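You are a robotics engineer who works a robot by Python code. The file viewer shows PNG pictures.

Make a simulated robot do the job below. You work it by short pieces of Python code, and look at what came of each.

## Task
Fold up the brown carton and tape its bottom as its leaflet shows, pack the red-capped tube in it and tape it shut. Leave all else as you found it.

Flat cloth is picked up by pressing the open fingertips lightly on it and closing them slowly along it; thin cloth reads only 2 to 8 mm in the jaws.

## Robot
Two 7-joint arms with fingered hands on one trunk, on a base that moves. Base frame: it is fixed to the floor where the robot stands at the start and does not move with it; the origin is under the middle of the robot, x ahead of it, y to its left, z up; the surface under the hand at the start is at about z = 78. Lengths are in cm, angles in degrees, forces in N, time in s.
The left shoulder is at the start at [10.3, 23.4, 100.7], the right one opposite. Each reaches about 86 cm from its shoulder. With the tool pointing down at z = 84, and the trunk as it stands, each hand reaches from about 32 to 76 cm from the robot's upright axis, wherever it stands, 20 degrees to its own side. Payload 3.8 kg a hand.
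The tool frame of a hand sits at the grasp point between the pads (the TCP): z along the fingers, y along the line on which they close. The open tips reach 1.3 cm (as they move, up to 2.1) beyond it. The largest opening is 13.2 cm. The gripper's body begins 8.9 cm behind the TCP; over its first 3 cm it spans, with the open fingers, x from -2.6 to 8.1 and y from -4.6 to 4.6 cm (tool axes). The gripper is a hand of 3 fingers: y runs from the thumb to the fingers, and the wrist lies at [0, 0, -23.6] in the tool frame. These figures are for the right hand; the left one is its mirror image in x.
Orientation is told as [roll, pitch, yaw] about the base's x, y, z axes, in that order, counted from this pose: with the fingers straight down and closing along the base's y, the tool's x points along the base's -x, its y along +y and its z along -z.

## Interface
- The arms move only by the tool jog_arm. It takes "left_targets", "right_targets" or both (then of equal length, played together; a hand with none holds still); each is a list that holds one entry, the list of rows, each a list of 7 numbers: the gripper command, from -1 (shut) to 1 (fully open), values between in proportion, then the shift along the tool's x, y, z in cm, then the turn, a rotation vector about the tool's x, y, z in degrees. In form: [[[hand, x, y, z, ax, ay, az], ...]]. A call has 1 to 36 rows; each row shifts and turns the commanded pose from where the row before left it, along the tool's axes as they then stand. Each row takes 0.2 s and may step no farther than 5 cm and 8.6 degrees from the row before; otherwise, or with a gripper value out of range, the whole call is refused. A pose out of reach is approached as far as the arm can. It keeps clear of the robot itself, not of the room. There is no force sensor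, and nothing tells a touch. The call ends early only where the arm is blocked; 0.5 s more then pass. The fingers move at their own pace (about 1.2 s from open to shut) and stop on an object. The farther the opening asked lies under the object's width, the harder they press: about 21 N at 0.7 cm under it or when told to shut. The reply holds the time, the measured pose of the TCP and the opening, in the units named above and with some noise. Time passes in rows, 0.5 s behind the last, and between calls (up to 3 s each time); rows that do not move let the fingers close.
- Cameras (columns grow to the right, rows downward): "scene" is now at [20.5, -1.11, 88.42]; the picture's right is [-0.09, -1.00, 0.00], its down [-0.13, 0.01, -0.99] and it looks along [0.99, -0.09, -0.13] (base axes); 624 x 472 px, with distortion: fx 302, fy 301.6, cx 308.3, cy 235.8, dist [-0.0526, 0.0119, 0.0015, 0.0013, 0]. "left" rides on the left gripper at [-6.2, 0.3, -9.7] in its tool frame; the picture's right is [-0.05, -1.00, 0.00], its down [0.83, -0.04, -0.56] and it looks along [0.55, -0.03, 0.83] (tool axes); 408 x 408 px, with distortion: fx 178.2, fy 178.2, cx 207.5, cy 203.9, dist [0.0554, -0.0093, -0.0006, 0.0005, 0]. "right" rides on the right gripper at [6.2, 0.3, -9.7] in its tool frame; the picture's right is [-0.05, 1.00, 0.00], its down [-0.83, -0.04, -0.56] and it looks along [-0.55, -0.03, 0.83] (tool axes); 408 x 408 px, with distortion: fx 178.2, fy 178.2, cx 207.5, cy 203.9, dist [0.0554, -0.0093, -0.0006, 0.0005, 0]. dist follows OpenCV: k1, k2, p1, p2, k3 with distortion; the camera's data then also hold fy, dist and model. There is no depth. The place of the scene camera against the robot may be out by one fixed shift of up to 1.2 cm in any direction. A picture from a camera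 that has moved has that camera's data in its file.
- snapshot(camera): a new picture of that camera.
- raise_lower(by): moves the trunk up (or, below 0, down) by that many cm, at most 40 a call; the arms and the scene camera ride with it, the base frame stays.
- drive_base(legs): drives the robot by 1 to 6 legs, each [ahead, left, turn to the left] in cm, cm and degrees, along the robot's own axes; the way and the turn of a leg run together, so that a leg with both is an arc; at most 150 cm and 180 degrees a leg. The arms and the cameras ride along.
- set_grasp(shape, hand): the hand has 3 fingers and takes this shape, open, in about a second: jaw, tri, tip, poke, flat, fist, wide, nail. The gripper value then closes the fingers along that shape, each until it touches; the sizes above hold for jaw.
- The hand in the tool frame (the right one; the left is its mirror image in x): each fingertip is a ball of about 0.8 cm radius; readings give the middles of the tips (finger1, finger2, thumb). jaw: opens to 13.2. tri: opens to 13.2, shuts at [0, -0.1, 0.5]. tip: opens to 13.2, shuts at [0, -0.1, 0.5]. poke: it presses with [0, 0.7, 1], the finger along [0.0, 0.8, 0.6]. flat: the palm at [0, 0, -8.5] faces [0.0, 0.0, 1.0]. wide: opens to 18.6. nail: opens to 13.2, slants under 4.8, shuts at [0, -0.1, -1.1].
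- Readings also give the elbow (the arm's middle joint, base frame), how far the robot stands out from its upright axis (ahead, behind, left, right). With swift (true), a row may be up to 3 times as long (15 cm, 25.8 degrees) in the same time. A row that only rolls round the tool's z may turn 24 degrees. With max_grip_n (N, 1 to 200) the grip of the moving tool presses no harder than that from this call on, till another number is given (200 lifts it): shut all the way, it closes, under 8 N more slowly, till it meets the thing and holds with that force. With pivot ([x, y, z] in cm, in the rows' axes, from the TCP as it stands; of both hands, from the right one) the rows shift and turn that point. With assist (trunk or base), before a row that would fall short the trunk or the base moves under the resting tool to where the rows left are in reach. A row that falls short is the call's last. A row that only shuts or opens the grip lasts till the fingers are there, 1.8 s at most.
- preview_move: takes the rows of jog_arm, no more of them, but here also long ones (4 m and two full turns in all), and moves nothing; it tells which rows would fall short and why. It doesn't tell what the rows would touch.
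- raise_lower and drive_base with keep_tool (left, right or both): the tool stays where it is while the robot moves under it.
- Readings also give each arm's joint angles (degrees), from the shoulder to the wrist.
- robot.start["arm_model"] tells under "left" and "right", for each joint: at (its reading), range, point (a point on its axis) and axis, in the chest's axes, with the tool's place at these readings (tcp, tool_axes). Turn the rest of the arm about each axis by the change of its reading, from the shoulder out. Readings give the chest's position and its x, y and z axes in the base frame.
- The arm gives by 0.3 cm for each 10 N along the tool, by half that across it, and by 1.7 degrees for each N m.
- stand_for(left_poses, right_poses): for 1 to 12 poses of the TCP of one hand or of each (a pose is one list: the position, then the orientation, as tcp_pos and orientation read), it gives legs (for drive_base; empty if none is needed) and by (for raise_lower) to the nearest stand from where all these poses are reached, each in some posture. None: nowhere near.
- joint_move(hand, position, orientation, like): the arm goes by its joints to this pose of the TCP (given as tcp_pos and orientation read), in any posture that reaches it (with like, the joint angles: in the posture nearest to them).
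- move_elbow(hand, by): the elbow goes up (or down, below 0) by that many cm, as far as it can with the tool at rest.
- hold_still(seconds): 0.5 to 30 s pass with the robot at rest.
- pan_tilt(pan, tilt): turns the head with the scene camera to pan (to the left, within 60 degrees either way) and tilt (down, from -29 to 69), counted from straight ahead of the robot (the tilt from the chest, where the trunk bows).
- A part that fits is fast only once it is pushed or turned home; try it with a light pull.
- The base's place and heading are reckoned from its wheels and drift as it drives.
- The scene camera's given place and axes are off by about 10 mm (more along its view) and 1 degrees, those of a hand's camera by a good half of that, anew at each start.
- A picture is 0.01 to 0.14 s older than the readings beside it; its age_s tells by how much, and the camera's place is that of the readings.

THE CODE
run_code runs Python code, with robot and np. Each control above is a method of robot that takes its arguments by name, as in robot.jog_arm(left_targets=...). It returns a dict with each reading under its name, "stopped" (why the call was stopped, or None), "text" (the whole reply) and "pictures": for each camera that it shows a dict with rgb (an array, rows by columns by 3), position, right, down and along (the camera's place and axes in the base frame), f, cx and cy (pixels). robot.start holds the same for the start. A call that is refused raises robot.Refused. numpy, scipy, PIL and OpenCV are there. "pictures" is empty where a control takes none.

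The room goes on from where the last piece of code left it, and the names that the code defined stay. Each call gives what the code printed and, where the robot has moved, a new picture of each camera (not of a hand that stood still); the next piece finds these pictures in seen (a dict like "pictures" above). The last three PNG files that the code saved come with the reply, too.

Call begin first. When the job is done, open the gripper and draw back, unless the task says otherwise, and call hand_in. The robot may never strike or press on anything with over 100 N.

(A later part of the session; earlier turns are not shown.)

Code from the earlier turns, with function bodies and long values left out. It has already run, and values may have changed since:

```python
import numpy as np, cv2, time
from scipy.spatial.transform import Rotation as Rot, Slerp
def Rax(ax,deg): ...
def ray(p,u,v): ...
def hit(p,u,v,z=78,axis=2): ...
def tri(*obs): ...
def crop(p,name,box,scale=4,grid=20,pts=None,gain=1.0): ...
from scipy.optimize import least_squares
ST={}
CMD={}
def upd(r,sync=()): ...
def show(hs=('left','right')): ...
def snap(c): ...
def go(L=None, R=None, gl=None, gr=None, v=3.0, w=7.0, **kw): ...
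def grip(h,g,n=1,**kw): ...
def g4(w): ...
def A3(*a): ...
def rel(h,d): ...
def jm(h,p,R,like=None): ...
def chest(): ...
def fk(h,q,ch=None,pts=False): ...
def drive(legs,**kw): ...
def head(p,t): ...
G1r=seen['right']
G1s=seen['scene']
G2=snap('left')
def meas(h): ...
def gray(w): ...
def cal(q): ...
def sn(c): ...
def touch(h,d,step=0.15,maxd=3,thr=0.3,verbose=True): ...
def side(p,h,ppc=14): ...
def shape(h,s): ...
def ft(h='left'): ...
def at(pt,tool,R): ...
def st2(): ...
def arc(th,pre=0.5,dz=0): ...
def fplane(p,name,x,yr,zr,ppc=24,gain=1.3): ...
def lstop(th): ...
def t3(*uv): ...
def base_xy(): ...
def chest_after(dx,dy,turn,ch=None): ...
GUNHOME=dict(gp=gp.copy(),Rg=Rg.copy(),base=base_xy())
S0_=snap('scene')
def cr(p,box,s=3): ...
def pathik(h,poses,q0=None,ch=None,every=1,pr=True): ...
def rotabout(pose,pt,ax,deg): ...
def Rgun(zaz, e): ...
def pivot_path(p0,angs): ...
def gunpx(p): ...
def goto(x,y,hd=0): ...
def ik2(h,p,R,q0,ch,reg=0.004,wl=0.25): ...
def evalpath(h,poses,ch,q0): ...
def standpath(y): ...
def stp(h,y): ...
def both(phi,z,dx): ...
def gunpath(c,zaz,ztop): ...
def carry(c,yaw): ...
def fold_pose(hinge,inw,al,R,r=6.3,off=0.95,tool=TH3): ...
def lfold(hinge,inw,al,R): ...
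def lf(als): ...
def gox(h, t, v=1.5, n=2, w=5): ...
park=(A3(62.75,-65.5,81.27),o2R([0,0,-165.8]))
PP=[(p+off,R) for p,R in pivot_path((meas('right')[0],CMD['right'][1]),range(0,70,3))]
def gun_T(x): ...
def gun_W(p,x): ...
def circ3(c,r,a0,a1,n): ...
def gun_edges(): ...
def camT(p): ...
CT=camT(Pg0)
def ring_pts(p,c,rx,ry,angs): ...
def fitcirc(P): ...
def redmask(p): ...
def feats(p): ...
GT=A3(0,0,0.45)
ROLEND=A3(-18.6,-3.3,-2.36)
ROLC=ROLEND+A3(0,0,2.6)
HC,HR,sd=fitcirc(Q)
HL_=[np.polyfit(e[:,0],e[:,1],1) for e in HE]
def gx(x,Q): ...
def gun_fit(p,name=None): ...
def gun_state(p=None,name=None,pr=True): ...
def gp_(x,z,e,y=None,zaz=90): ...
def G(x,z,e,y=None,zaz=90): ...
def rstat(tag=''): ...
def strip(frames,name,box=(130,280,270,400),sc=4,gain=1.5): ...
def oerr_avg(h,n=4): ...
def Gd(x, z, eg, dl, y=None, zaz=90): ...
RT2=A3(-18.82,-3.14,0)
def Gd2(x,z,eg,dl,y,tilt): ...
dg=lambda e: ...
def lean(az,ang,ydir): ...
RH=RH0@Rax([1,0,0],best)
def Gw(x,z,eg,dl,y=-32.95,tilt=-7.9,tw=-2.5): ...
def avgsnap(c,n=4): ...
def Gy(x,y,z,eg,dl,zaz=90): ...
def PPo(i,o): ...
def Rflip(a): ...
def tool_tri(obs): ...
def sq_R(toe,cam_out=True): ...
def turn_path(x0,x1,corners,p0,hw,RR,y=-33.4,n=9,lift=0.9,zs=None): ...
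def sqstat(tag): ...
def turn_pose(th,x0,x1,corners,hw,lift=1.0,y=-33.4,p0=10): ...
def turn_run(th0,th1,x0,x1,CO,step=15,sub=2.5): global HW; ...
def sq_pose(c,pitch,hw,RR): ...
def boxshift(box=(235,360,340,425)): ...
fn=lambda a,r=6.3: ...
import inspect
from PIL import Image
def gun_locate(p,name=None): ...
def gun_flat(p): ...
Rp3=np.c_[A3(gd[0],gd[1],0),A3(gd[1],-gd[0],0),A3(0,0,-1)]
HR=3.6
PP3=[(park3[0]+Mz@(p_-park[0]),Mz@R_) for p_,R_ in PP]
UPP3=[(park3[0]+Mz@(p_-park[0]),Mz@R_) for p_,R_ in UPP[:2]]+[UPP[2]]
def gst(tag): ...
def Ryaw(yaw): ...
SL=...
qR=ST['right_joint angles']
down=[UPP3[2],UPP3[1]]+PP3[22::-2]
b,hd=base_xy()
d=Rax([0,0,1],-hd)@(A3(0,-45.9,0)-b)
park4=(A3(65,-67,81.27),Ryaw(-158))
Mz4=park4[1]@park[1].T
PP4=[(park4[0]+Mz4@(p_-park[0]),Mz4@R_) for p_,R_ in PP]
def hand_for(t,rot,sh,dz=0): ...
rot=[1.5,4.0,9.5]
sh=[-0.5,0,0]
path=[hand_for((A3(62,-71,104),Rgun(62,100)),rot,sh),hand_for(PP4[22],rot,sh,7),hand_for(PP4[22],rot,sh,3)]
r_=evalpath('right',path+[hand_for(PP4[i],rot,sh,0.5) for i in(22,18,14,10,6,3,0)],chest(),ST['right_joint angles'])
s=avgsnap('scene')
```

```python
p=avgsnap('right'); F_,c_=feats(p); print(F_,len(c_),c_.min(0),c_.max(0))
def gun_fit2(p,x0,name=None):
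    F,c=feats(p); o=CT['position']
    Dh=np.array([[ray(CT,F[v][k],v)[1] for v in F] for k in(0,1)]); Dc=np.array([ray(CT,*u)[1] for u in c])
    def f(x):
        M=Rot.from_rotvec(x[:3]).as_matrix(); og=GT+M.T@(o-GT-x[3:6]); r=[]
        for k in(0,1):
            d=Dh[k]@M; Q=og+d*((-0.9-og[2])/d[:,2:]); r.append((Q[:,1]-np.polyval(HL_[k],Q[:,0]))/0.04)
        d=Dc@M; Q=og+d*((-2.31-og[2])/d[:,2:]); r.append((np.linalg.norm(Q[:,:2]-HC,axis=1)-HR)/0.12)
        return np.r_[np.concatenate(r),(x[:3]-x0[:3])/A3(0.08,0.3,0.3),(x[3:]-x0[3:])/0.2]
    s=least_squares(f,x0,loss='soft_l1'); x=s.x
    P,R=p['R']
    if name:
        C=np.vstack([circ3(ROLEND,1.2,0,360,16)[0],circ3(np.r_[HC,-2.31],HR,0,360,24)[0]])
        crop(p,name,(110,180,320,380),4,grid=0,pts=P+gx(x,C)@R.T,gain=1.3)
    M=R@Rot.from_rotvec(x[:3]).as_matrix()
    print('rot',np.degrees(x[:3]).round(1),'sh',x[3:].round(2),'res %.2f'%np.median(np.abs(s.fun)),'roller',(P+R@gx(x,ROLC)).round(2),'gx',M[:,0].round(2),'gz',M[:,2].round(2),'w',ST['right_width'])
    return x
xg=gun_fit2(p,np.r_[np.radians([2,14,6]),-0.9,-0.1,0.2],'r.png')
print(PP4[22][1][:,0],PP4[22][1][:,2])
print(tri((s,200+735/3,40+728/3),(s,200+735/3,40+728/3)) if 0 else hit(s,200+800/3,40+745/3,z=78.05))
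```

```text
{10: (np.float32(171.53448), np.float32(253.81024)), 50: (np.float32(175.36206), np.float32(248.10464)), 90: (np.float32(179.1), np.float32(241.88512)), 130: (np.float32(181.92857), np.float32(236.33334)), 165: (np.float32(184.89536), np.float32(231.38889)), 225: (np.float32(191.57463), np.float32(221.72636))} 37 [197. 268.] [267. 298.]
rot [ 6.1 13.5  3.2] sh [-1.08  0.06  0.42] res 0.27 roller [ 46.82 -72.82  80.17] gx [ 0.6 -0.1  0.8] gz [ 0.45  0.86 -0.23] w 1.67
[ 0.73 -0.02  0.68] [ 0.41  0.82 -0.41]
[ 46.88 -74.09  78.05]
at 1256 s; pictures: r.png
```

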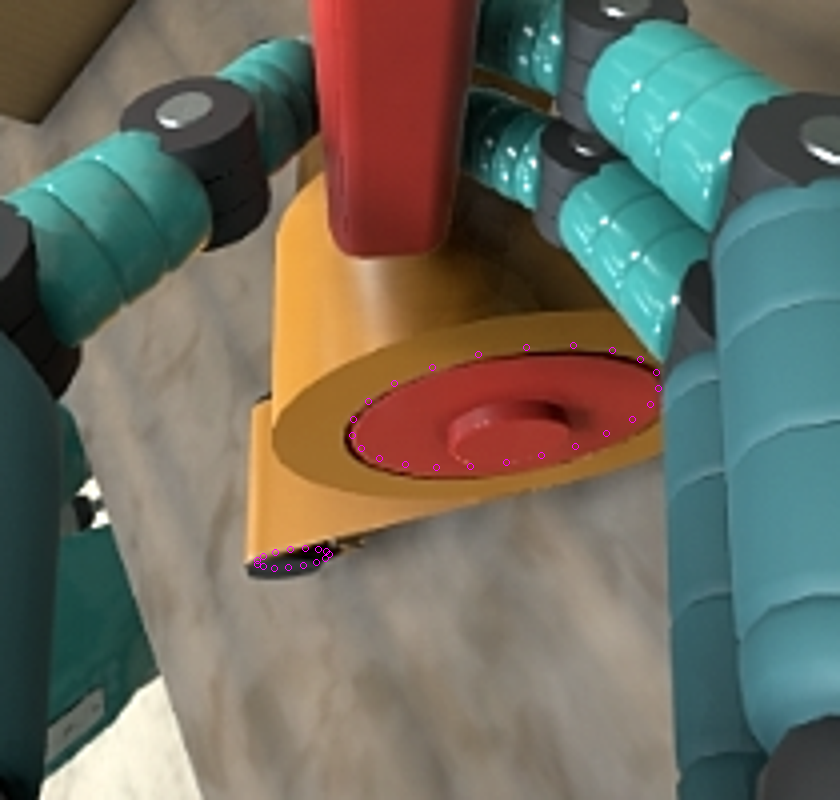

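```python
SUP=np.vstack([circ3(A3(-18.82,-3.14,2.85),1.25,0,360,24)[0],[[-19.2,-2.6,3.22],[-18.8,-3.5,3.22],[-16.5,-0.4,3.22],[-7.8,5.5,3.22],[0,3.7,3.22],[0,-1.5,3.22]]])
def lowest(t,rot,sh):
    x=np.r_[np.radians(rot),sh]; W=t[0]+gx(x,SUP)@t[1].T; i=W[:,2].argmin(); return W[i].round(2),int(i)
cur=meas('right'); rc_=np.degrees(xg[:3]); sc_=xg[3:]+A3(0.35,0,-0.1)
print('now',lowest(cur,rc_,sc_))
def plan(i):
    f=i/22; return (A3(1,2,4)+f*A3(3,7,0),A3(-0.6,0,0.1)+f*A3(-0.15,0,0.2),0.3+0.3*f)
for i in (22,20,18,16,14,12,10,8,6,4,2,0):
    ro,sh_,dz=plan(i); t=hand_for(PP4[i],ro,sh_,dz); print(i,t[0].round(2),'nominal low',lowest(PP4[i],[0,0,0],[0,0,0]),'assumed',lowest(t,ro,sh_)[0],'if unchanged',lowest(t,rc_,sc_)[0])
```

```text
now (array([ 48.1 , -70.95,  78.39]), 9)
22 [ 60.77 -76.74  92.22] nominal low (array([ 45.65, -72.47,  77.71]), 9) assumed [ 45.65 -72.47  78.31] if unchanged [ 46.51 -71.43  77.76]
20 [ 61.4  -75.44  91.84] nominal low (array([ 45.65, -72.47,  77.75]), 9) assumed [ 45.65 -72.47  78.33] if unchanged [ 46.58 -71.31  77.56]
18 [ 62.01 -74.18  91.3 ] nominal low (array([ 45.66, -72.46,  77.8 ]), 9) assumed [ 45.66 -72.46  78.34] if unchanged [ 46.63 -71.2   77.33]
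16 [ 62.6  -72.98  90.62] nominal low (array([ 45.66, -72.45,  77.84]), 9) assumed [ 45.66 -72.45  78.36] if unchanged [ 46.67 -71.13  77.07]
14 [ 63.15 -71.85  89.81] nominal low (array([ 45.67, -72.44,  77.88]), 9) assumed [ 45.67 -72.44  78.37] if unchanged [ 46.7  -71.09  76.78]
12 [ 63.65 -70.79  88.87] nominal low (array([ 45.68, -72.42,  77.92]), 9) assumed [ 45.68 -72.42  78.38] if unchanged [ 46.71 -71.08  76.47]
10 [ 64.11 -69.83  87.81] nominal low (array([ 46.19, -71.85,  77.93]), 24) assumed [ 46.19 -71.85  78.37] if unchanged [ 46.7  -71.11  76.15]
8 [ 64.52 -68.98  86.65] nominal low (array([ 46.2 , -71.83,  77.89]), 24) assumed [ 46.2  -71.83  78.3 ] if unchanged [ 46.67 -71.19  75.83]
6 [ 64.88 -68.23  85.4 ] nominal low (array([ 46.21, -71.81,  77.85]), 24) assumed [ 46.21 -71.81  78.23] if unchanged [ 47.13 -70.77  75.47]
4 [ 65.17 -67.6   84.06] nominal low (array([ 46.22, -71.8 ,  77.8 ]), 24) assumed [ 46.22 -71.8   78.16] if unchanged [ 47.05 -70.94  75.08]
2 [ 65.4  -67.1   82.67] nominal low (array([ 46.22, -71.79,  77.75]), 24) assumed [ 46.22 -71.79  78.08] if unchanged [ 46.96 -71.16  74.7 ]
0 [ 65.57 -66.73  81.23] nominal low (array([ 66.38, -70.44,  77.62]), 28) assumed [ 66.38 -70.44  77.92] if unchanged [ 46.84 -71.42  74.34]
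at 1256 s; pictures: none, as the robot has not moved
```

```python
def plan(i):
    f=i/22; return (A3(1,2,4)+f*A3(3,7,0),A3(-0.6,0,0.1)+f*A3(-0.15,0,0.2),0.4-0.2*min(1,f*2.5))
def PD(i):
    ro,sh_,dz=plan(i); return hand_for(PP4[i],ro,sh_,dz)
for seg in ([22],[21,20,19],[18,17,16],[15,14,13,12]):
    ok=go(R=[PD(i) for i in seg],v=0.8,w=2.5,verbose=False)
    xg=gun_fit2(snap('right'),xg); print('   ',seg[-1],ok,lowest(meas('right'),np.degrees(xg[:3]),xg[3:]+A3(0.35,0,-0.1)),(meas('right')[0]-CMD['right'][0]).round(2))
    if not ok: break
```

```text
rot [ 5.9 13.4  2.7] sh [-1.14  0.05  0.44] res 0.28 roller [ 45.38 -73.27  79.26] gx [ 0.68 -0.07  0.72] gz [ 0.44  0.84 -0.33] w 1.77
    22 True (array([ 46.49, -71.54,  77.25]), 9) [-0.11 -0.02  0.11]
rot [ 5.1 13.6  2.8] sh [-1.12  0.07  0.44] res 0.42 roller [ 45.58 -72.87  79.32] gx [0.73 0.02 0.69] gz [ 0.42  0.78 -0.46] w 1.73
    19 True (array([ 46.58, -71.45,  77.03]), 9) [-0.19  0.01  0.23]
rot [ 4.3 12.   3.7] sh [-1.13  0.02  0.42] res 0.25 roller [ 45.38 -72.31  79.56] gx [0.78 0.1  0.61] gz [ 0.39  0.7  -0.61] w 1.75
    16 True (array([ 46.18, -71.25,  77.02]), 9) [-0.26  0.13  0.1 ]
rot [4.7 9.5 4.4] sh [-1.09  0.01  0.35] res 0.20 roller [ 45.25 -72.23  80.19] gx [0.85 0.21 0.48] gz [ 0.3   0.57 -0.77] w 1.78
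    12 True (array([ 45.71, -71.67,  77.44]), 9) [-0.32 -0.05  0.14]
at 1263 s; pictures: scene, right
```

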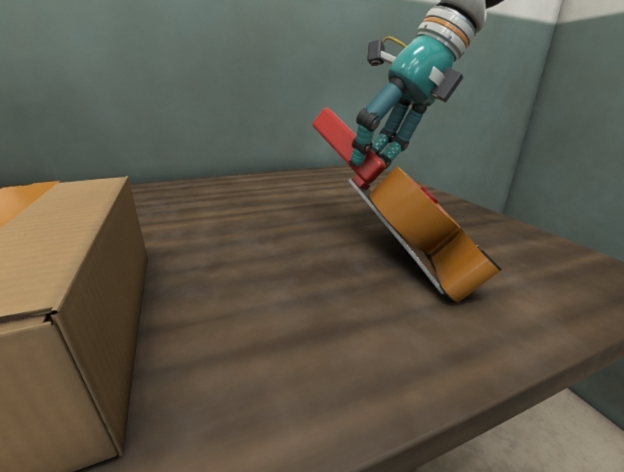

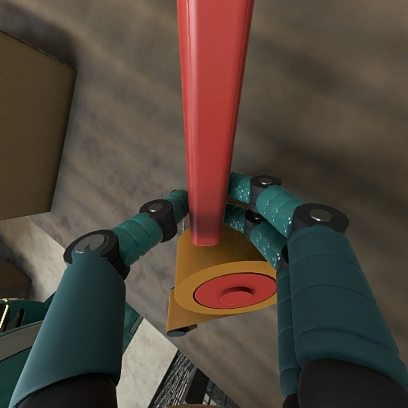

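```python
for seg in ([11,10,9,8],[7,6,5,4],[3,2],[1],[0]):
    ok=go(R=[PD(i) for i in seg],v=0.8,w=2.5,verbose=False)
    xg=gun_fit2(snap('right'),xg); print('   ',seg[-1],ok,lowest(meas('right'),np.degrees(xg[:3]),xg[3:]+A3(0.35,0,-0.1)),(meas('right')[0]-CMD['right'][0]).round(2))
    if not ok: break
show(['right'])
s=avgsnap('scene'); crop(s,'s.png',(260,120,560,340),scale=4,grid=0,gain=1.2)
```

```text
rot [4.6 7.3 4.4] sh [-0.95 -0.01  0.26] res 0.31 roller [ 45.38 -71.83  80.65] gx [0.89 0.3  0.34] gz [ 0.2   0.42 -0.88] w 1.72
    8 True (array([ 46.01, -71.24,  77.77]), 24) [-0.41  0.06  0.19]
rot [5.2 5.6 4.5] sh [-0.89  0.    0.2 ] res 0.28 roller [ 45.83 -71.33  80.81] gx [0.92 0.35 0.19] gz [ 0.1   0.26 -0.96] w 1.67
    4 True (array([ 46.14, -71.25,  77.83]), 24) [-0.21  0.11  0.14]
rot [3.5 4.8 4.4] sh [-0.85  0.    0.16] res 0.23 roller [ 46.1  -71.16  80.68] gx [0.92 0.36 0.11] gz [ 0.06  0.14 -0.99] w 1.67
    2 True (array([ 46.31, -71.45,  77.7 ]), 24) [-0.09  0.05  0.11]
rot [2.5 3.8 4.4] sh [-0.85  0.    0.14] res 0.20 roller [ 46.11 -71.13  80.71] gx [0.93 0.37 0.06] gz [ 0.04  0.08 -1.  ] w 1.76
    1 True (array([ 46.24, -71.61,  77.76]), 24) [-0.12 -0.09  0.04]
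rot [1.7 3.5 4.4] sh [-0.84 -0.02  0.12] res 0.16 roller [ 45.99 -70.84  80.95] gx [0.93 0.37 0.02] gz [ 0.01  0.02 -1.  ] w 1.76
    0 True (array([ 46.04, -71.49,  78.03]), 24) [-0.28  0.05  0.2 ]
R p [ 65.29 -66.68  81.53] z [-0.03 -0.03 -1.  ] y [ 0.44 -0.9   0.01] w 1.76 err [-0.28  0.05  0.2 ] [-0.1  0.3  0. ] q [-45.6, 143.9, 39.8, 93.3, 120.2, -52.5, 107.6]
at 1271 s; pictures: scene, right, s.png
```

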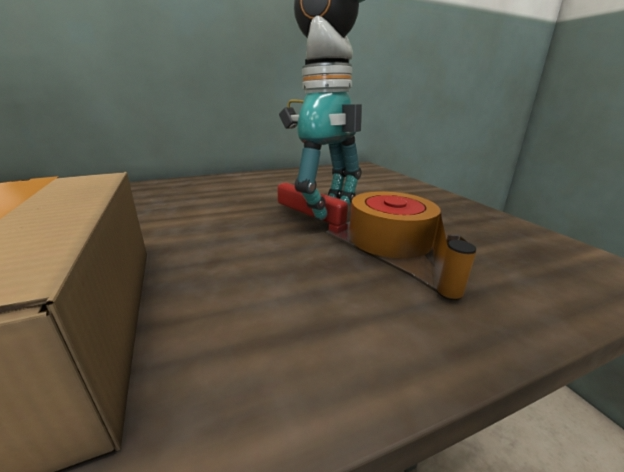

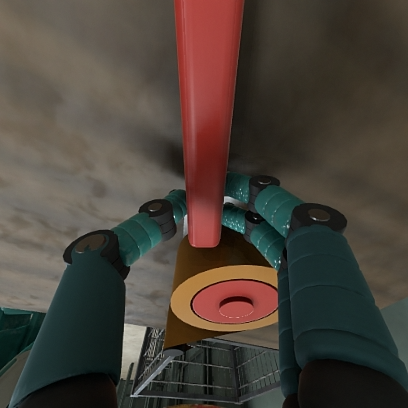

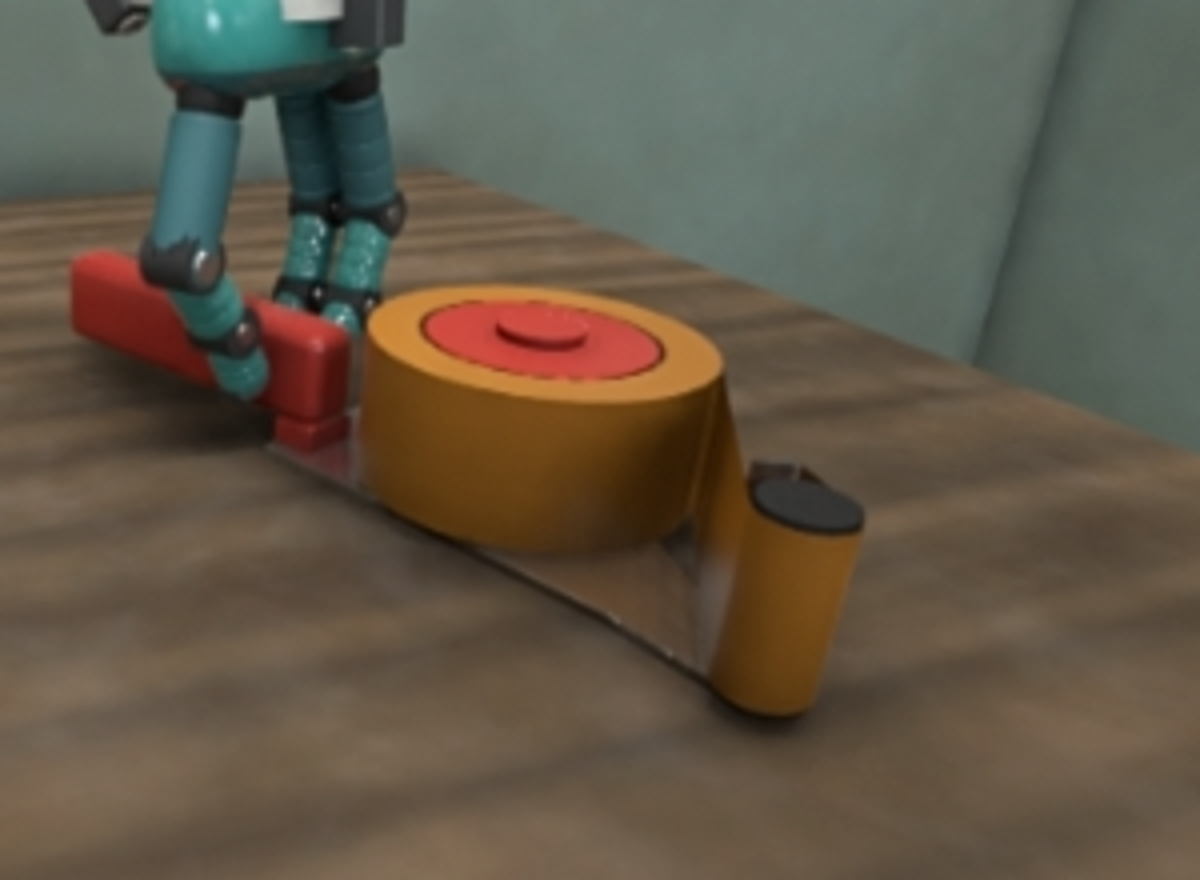

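```python
go(R=rel('right',A3(-0.15,0,-0.15)),v=0.4,verbose=False)
grip('right',g4(4.5))
go(R=(A3(65,-67,93),Ryaw(-158)),v=2)
print(ST['right_elbow'] if 'right_elbow' in ST else [k for k in ST if 'elbow' in k])
q_t,e=ik2('right',A3(65,-67,94),Ryaw(-158),[65,75,-37,100,82,-100,112],chest()); print(q_t.round(),e)
p=avgsnap('right'); gp,gd,hr=gun_flat(p)
```

```text
R p [ 65.3  -66.79  81.33] z [-0.03 -0.03 -1.  ] y [ 0.44 -0.9   0.01] w 4.42 err [-0.12 -0.06  0.15] [-0.1 -0.1  0.2] q [-45.5, 143.8, 39.7, 93.7, 120.0, -52.0, 108.0]
R p [ 64.9  -67.    93.16] z [-0.  0. -1.] y [ 0.38 -0.93 -0.  ] w 4.46 err [-0.1  -0.    0.16] [0.2 0.1 0.3] q [-27.1, 134.9, 39.4, 97.7, 121.3, -67.5, 111.5]
[33.64, -88.94, 126.69]
[  75.   85.  -37.  105.   94. -100.  124.] 0.0018857664643695752
hub [ 58.38 -72.36   3.54] hub lateral 2.57 dir 22.1 width 2.16 ends -2.12 11.05 grip [ 64.6  -67.06]
at 1275 s; pictures: scene, right
```

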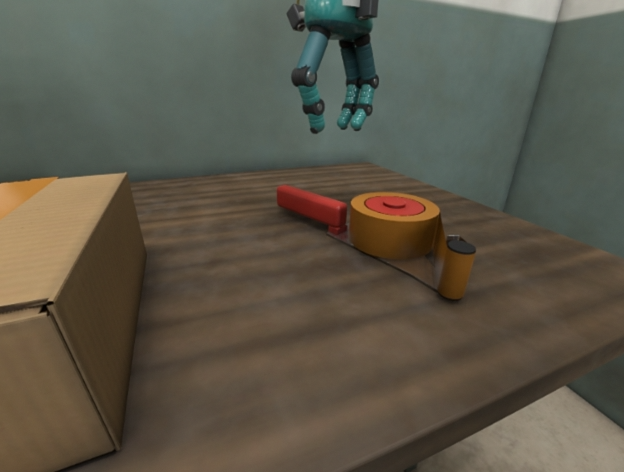

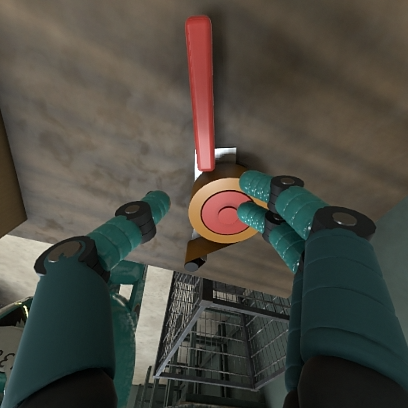

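```python
go(R=(A3(66,-65,97),Ryaw(-158)),verbose=False)
r=upd(robot.move_elbow(hand='right',by=-17),('right',)); print(r['stopped'],ST['right_elbow']); show(['right'])
grip('right',g4(11))
go(R=[(A3(72,-54,97),Ryaw(-165)),(A3(75,-44,96),Ryaw(-172))]); print(ST['right_elbow'])
p=avgsnap('right'); crop(p,'r.png',(0,60,260,320),scale=4,grid=0,gain=1.5)
fplane(p,'f.png',66.6,(-44,-23),(77,90),ppc=40,gain=2.0)
```

```text
None [35.32, -90.7, 120.34]
R p [ 65.68 -65.04  97.06] z [ 0. -0. -1.] y [ 0.38 -0.93  0.  ] w 4.41 err [0. 0. 0.] [0. 0. 0.] q [-64.2, 131.5, 94.5, 92.4, 105.0, -89.1, 119.0]
R p [ 65.97 -65.1   97.07] z [ 0. -0. -1.] y [ 0.38 -0.93  0.  ] w 11.04 err [ 0.29 -0.06  0.01] [ 0.  -0.1  0.1] q [-64.1, 131.5, 94.4, 92.3, 105.0, -89.1, 118.8]
NOTE ['right hand out of reach, approached as far as the arm can: row 4 (row 4: joint 2 at its end (1 is at the shoulder); short by 1.8 cm and 1.0 degrees)']
STOPPED None
R p [ 69.94 -57.85  97.22] z [ 0.    0.01 -1.  ] y [ 0.29 -0.96 -0.01] w 11.04 err [ -5.06 -13.85   1.22] [ 0.3 -0.   9. ] q [-56.9, 146.5, 84.9, 76.5, 109.8, -86.6, 122.3]
[39.75, -83.53, 121.55]
at 1280 s; pictures: scene, right, r.png, f.png
```

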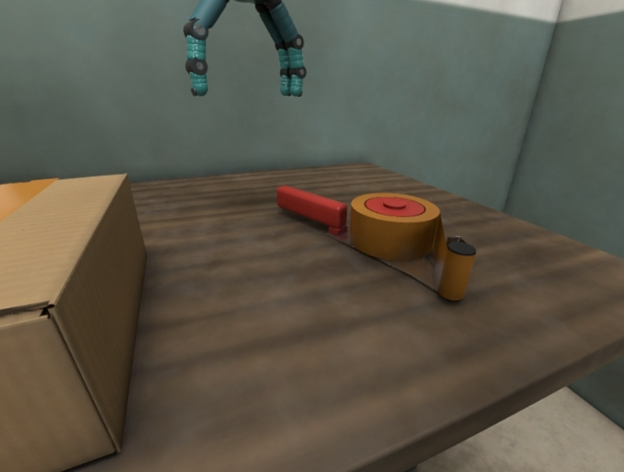

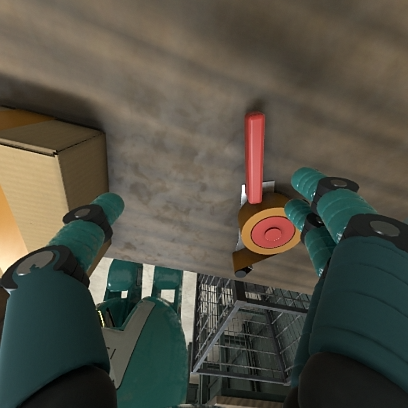

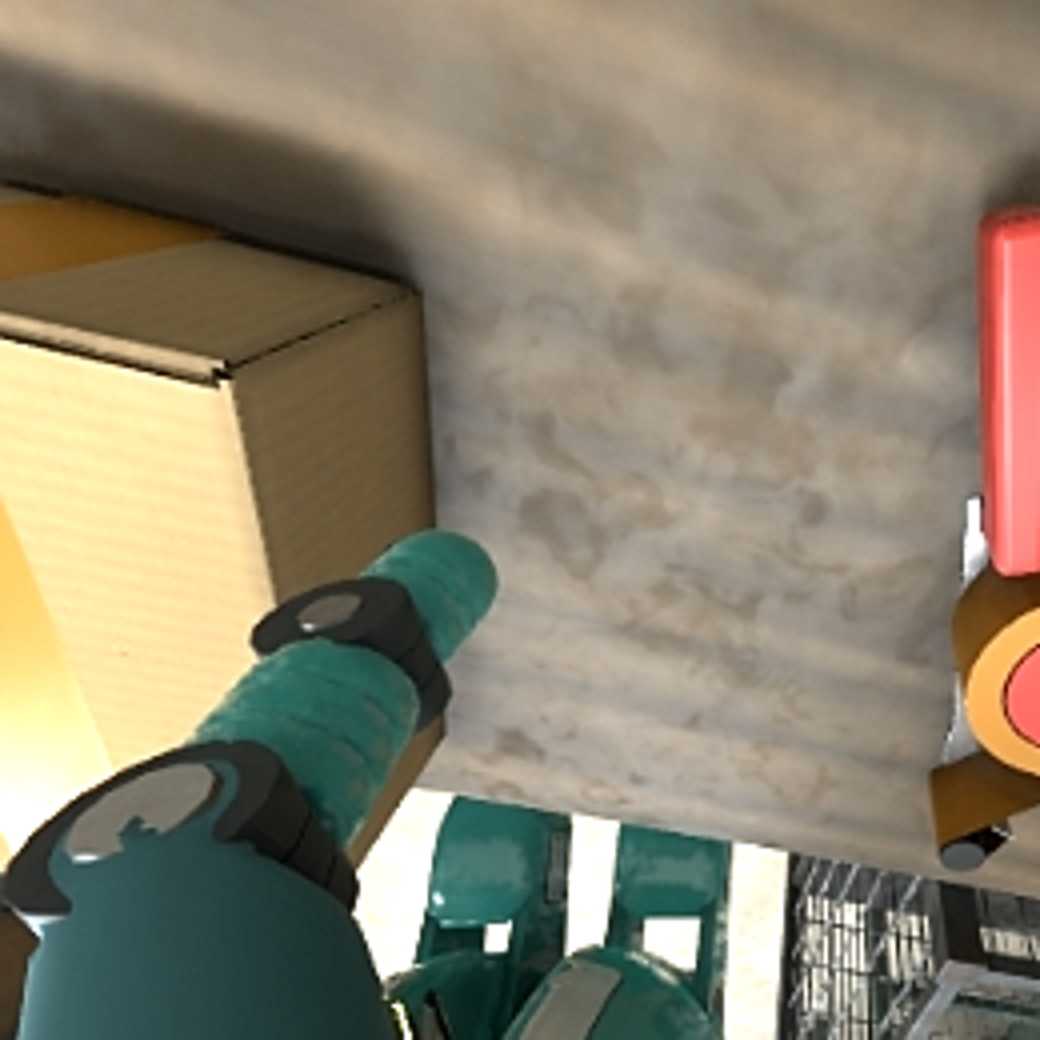

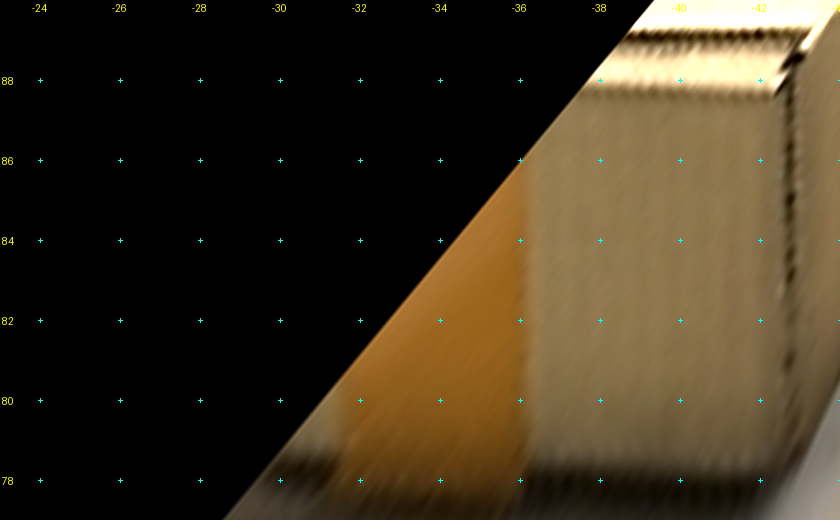

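```python
CMD['right']=meas('right')
go(R=(A3(66,-66,101),Ryaw(-158)))
q_t,e=ik2('right',A3(66,-66,100),Ryaw(-158),[75,85,-37,105,94,-100,124],chest()); print(q_t.round(),e)
jm('right',A3(66,-66,100),Ryaw(-158),like=[float(v) for v in q_t]); print(ST['right_elbow'])
r_=evalpath('right',[(A3(72,-54,97),Ryaw(-165)),(A3(75,-45,96),Ryaw(-170))],chest(),ST['right_joint angles']); print(r_)
```

```text
R p [ 66.09 -65.97 101.  ] z [-0. -0. -1.] y [ 0.38 -0.93  0.  ] w 11.04 err [0.09 0.03 0.  ] [-0.2  0.   0.1] q [-47.8, 131.3, 79.1, 89.1, 111.8, -90.1, 115.3]
[  91.   86.  -48.  100.  100. -104.  123.] 0.004105690123161924
R p [ 66.01 -66.13 100.01] z [-0. -0. -1.] y [ 0.37 -0.93  0.  ] w 11.04 err [ 0.01 -0.13  0.01] [-0.2  0.1  0. ] q [88.3, 84.5, -44.9, 99.2, 98.3, -105.2, 123.2]
[37.76, -92.21, 115.6]
(0.0, 14, 21, array([[ 102.05,   63.32,  -60.55,   79.6 ,   92.03, -101.08,  131.67],
       [ 109.84,   46.86,  -68.25,   59.07,   91.07,  -97.98,  133.5 ]]))
at 1287 s; pictures: scene, right
```

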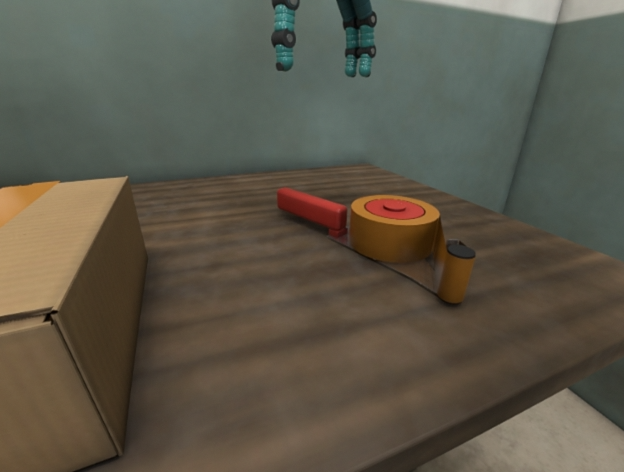

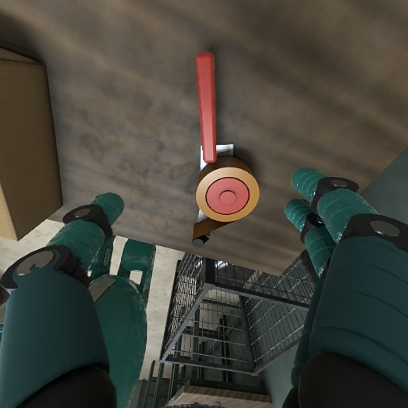

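```python
grip('right',g4(4.5))
go(L=(A3(45,-15,104),RH),R=[(A3(72,-54,97),Ryaw(-165)),(A3(74,-43,96),Ryaw(-172))])
p=avgsnap('right'); crop(p,'r.png',(0,60,260,320),scale=4,grid=0,gain=1.4)
fplane(p,'f.png',66.6,(-44,-23),(77,90),ppc=40,gain=1.8)
```

```text
R p [ 66.03 -66.15  99.99] z [-0. -0. -1.] y [ 0.37 -0.93  0.  ] w 4.17 err [ 0.03 -0.15 -0.01] [-0.2  0.1  0. ] q [88.2, 84.5, -44.9, 99.2, 98.3, -105.2, 123.2]
L p [ 45.05 -15.03 104.07] z [ 0.17 -0.64 -0.75] y [-0.88 -0.44  0.17] w 3.57 err [ 0.05 -0.03  0.07] [-0.1 -0.1 -0.2] q [80.3, 92.2, -41.4, 111.3, -46.0, 72.2, 53.1]
R p [ 73.94 -43.05  96.1 ] z [-0.  0. -1.] y [ 0.14 -0.99 -0.  ] w 4.44 err [-0.06 -0.05  0.1 ] [0.1 0.  0. ] q [106.8, 43.5, -60.0, 60.2, 84.9, -102.1, 138.4]
at 1291 s; pictures: scene, right, left, r.png, f.png
```

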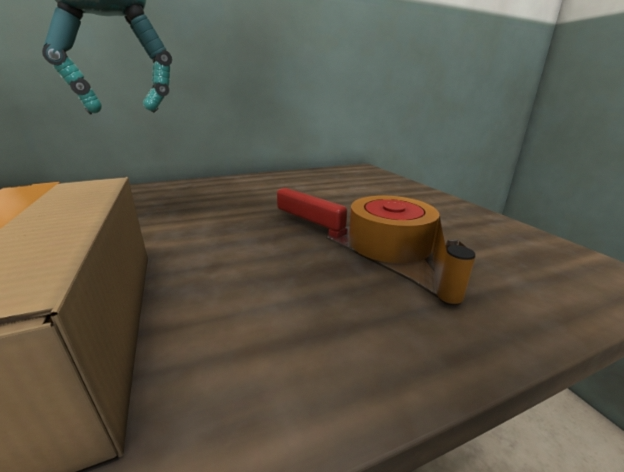

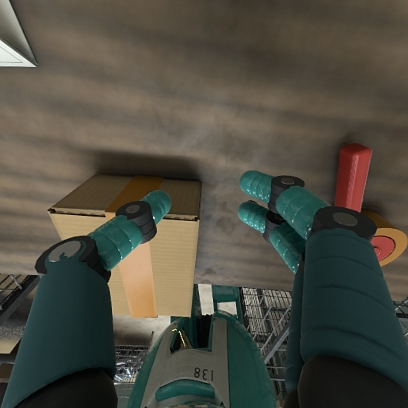

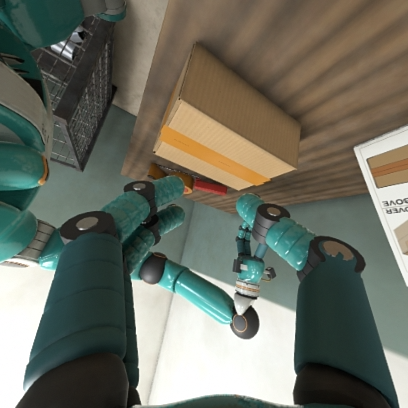

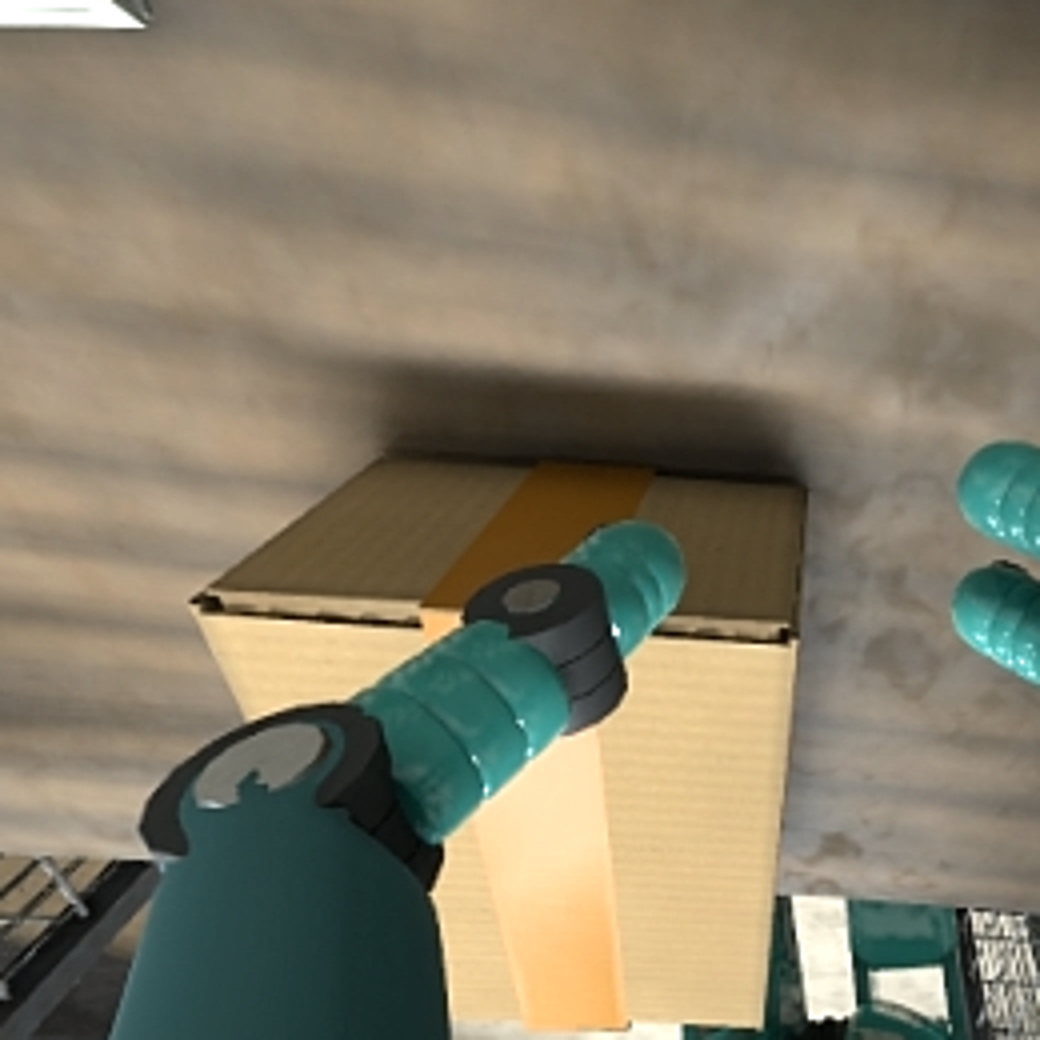

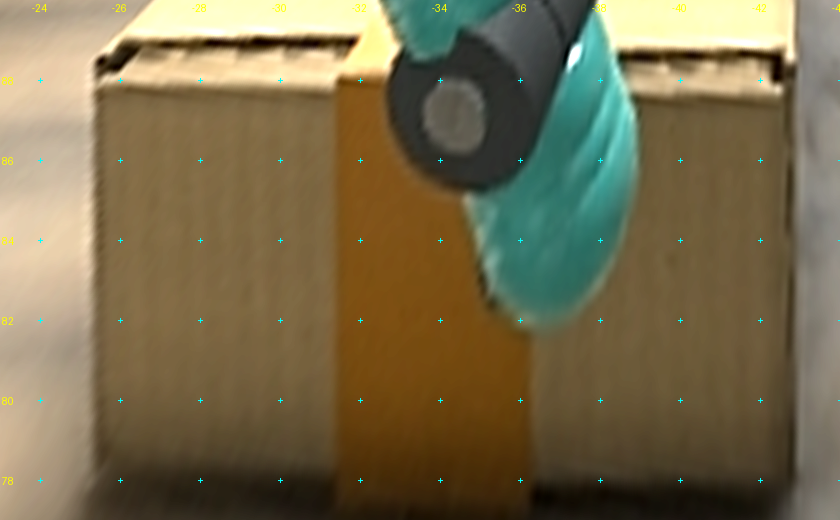

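```python
print(robot.start.keys()); print({k:list(v.keys()) for k,v in robot.start['pictures'].items()})
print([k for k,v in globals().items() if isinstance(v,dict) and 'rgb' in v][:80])
S0=robot.start['pictures']['scene']; Image.fromarray(S0['rgb']).resize((1248,944),Image.LANCZOS).save('s0.png')
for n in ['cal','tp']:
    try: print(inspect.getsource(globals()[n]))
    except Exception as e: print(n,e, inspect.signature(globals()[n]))
go(R=[(A3(72,-54,97),Ryaw(-165)),(A3(65,-67,93),Ryaw(-158))])
head(-8,22); s=avgsnap('scene'); crop(s,'s.png',(0,0,624,472),scale=2,grid=20,gain=1.2)
```

```text
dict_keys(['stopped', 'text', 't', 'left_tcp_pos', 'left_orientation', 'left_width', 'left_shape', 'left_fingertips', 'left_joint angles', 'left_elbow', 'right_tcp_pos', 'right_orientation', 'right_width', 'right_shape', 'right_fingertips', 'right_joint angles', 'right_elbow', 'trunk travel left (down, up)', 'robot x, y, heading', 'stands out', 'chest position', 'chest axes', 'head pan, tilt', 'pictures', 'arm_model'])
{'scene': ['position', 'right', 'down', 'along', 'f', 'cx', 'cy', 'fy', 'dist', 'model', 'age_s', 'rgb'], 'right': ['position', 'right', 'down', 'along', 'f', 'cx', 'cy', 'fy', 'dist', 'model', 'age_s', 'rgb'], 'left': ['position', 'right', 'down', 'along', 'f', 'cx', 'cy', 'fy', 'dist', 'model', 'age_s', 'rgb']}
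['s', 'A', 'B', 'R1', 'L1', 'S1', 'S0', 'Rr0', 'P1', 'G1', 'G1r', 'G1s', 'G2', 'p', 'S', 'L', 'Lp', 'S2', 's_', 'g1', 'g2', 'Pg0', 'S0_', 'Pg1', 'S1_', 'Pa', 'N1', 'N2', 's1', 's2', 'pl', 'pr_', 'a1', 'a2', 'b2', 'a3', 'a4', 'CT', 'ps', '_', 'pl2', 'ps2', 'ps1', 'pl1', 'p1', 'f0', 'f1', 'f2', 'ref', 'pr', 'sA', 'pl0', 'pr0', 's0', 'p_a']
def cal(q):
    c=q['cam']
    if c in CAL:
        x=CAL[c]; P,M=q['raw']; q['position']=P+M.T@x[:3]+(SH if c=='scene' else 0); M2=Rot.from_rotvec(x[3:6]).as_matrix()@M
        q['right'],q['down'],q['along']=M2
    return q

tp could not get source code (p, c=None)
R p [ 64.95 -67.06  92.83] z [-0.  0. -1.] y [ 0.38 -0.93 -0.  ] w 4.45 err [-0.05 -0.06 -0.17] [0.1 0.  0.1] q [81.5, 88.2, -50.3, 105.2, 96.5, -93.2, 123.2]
at 1295 s; pictures: scene, right, s0.png, s.png
```

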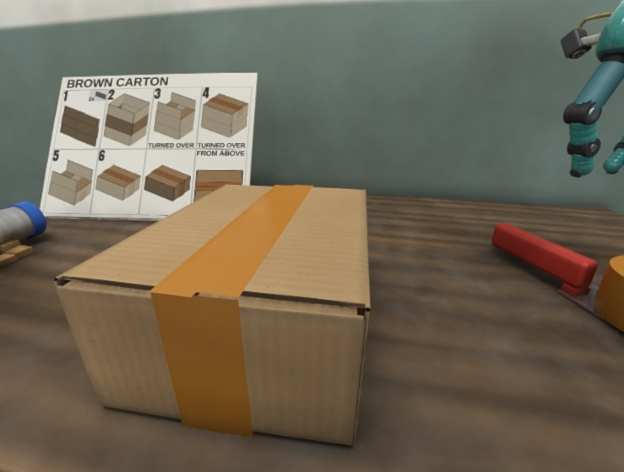

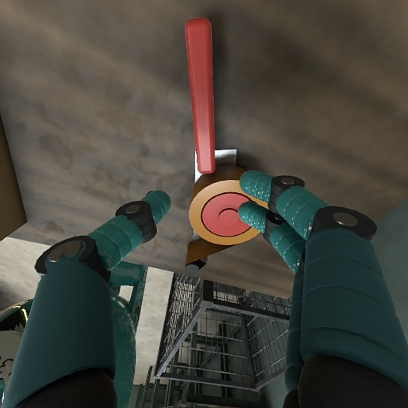

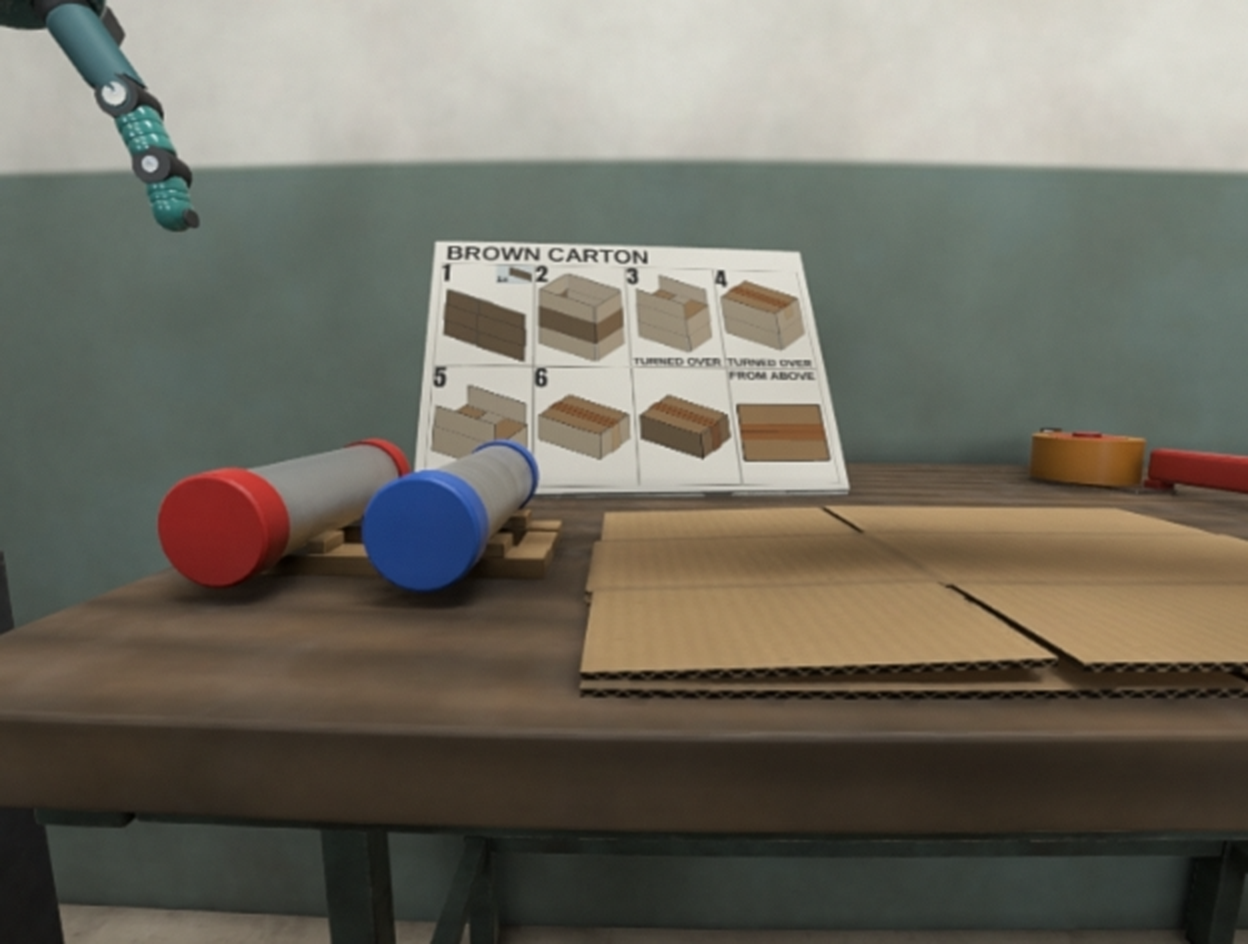

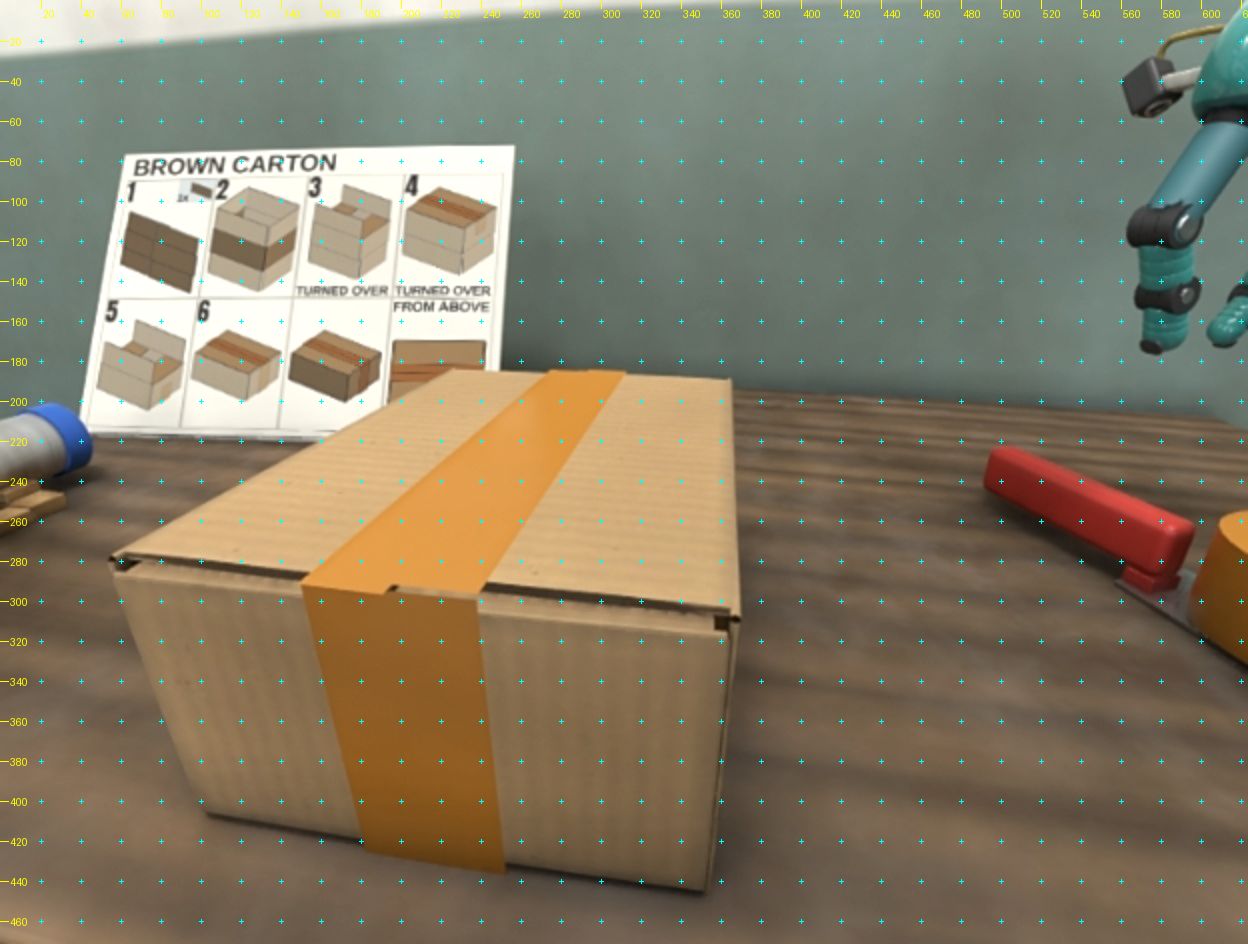

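```python
pfar=p
for k in ['G1','G1r','G1s','G2','Rr0','S0_','S1','S2','g1','g2']:
    v=globals()[k]; print(k,v.get('cam'),np.round(v['position'],1),np.round(v['along'],2))
im=Image.new('RGB',(624+408*2,472))
im.paste(Image.fromarray(G1s['rgb']),(0,0)); im.paste(Image.fromarray(G1r['rgb']),(624,0)); im.paste(Image.fromarray(G2['rgb']),(624+408,0)); im.save('g.png')
print('leaflet corner now',hit(pfar,37,66.5,z=78.1))
```

```text
G1 None [ 76.8 -57.4 105.5] [ 0.28 -0.23 -0.93]
G1r None [ 57.4 -86.8 101.8] [ 0.77  0.25 -0.59]
G1s None [ 25.6 -45.3  94.2] [ 0.78 -0.38 -0.5 ]
G2 None [ 81.1 -53.9 100.2] [ 0.42 -0.37 -0.83]
Rr0 None [ 34.4 -16.6 113.8] [ 0.55 -0.03 -0.83]
S0_ scene [ 31.  -44.6  94.6] [ 0.87 -0.12 -0.48]
S1 None [ 21.7  -3.9 105.2] [ 0.81 -0.3  -0.5 ]
S2 scene [ 27.3 -20.5  94.9] [ 0.9  -0.   -0.43]
g1 left [ 82.7 -48.6 105.8] [ 0.3  -0.21 -0.93]
g2 left [ 86.4 -44.7 100.5] [ 0.46 -0.33 -0.82]
leaflet corner now [ 79.95 -22.35  78.1 ]
at 1295 s; pictures: g.png
```

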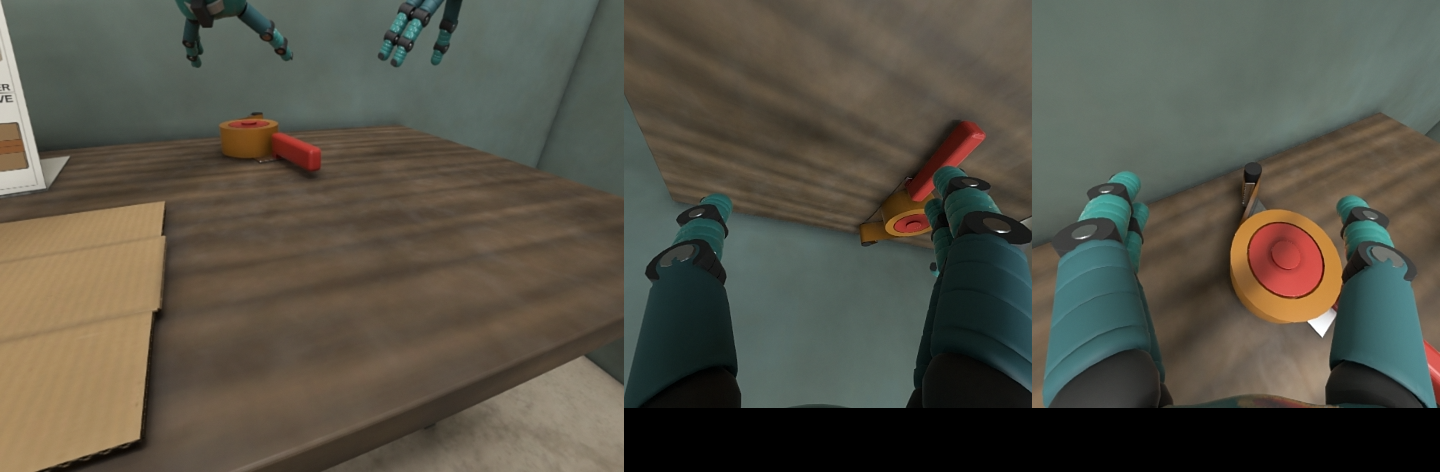

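```python
Image.fromarray(S0_['rgb']).resize((1248,944),Image.LANCZOS).save('s0.png')
p=avgsnap('right'); gp,gd,hr=gun_flat(p)
yaw_=np.degrees(np.arctan2(gd[1],gd[0]))-180
gr=(A3(gp[0],gp[1],81.25)+A3(gd[0],gd[1],0)*0.2,Ryaw(yaw_))
go(R=(gr[0]+A3(0,0,4),gr[1]),v=2.5,verbose=False)
gox('right',gr,v=1.0)
grip('right',-1,n=2)
xg=gun_fit2(snap('right'),np.zeros(6))
SL=[(A3(64,-67,81.25),Ryaw(-130)),(A3(63,-67,81.25),Ryaw(-90)),(A3(66,-65,81.25),Ryaw(-50)),(A3(73,-61,81.25),Ryaw(-12)),(A3(80.9,-57.35,81.25),Ryaw(9.9))]
r_=evalpath('right',[gr]+SL,chest(),ST['right_joint angles']); print(r_[:3]); print(r_[3].round())
for t in [gr]+SL: print('tail',(t[0]+t[1]@A3(11,0,0))[:2].round(1),'roller',(t[0]+t[1]@RT2)[:2].round(1),'hub',(t[0]+t[1]@A3(-8,2.54,0))[:2].round(1))
```

```text
hub [ 58.21 -72.29   3.56] hub lateral 2.55 dir 22.1 width 2.18 ends -2.1 11.2 grip [ 64.44 -67.02]
R p [ 64.66 -66.95  81.31] z [-0.  0. -1.] y [ 0.38 -0.93 -0.  ] w 4.45 err [ 0.03 -0.01  0.06] [0.1 0.1 0. ] q [72.6, 84.4, -58.0, 105.5, 87.6, -79.0, 124.2]
R p [ 64.66 -66.94  81.27] z [-0. -0. -1.] y [ 0.37 -0.93  0.  ] w 1.76 err [0.03 0.   0.02] [-0.   0.1 -0.1] q [72.6, 84.4, -58.1, 105.5, 87.5, -79.0, 124.3]
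rot [0.4 0.3 0.5] sh [-0.07  0.16  0.03] res 0.23 roller [ 46.14 -70.86  80.95] gx [0.93 0.37 0.  ] gz [ 0.    0.01 -1.  ] w 1.76
(0.01, 30, 45)
[[ 73.  84. -58. 106.  88. -79. 124.]
 [ 73.  85. -59. 107.  88. -78.  97.]
 [ 73.  87. -59. 110.  88. -78.  59.]
 [ 77.  81. -60. 102.  87. -80.  17.]
 [ 85.  68. -63.  82.  86. -84. -28.]
 [ 94.  51. -66.  49.  85. -85. -65.]]
tail [ 74.8 -62.8] roller [ 46.  -71.1] hub [ 58.2 -72.3]
tail [ 71.1 -58.6] roller [ 49.5 -79.4] hub [ 60.8 -74.8]
tail [ 63. -56.] roller [ 59.9 -85.8] hub [ 65.5 -75. ]
tail [ 58.9 -56.6] roller [ 75.7 -81.4] hub [ 73.1 -69.5]
tail [ 62.2 -58.7] roller [ 90.8 -68. ] hub [ 81.4 -60.2]
tail [ 70.1 -59.2] roller [100.  -57.2] hub [ 88.3 -53.5]
at 1299 s; pictures: scene, right, s0.png
```

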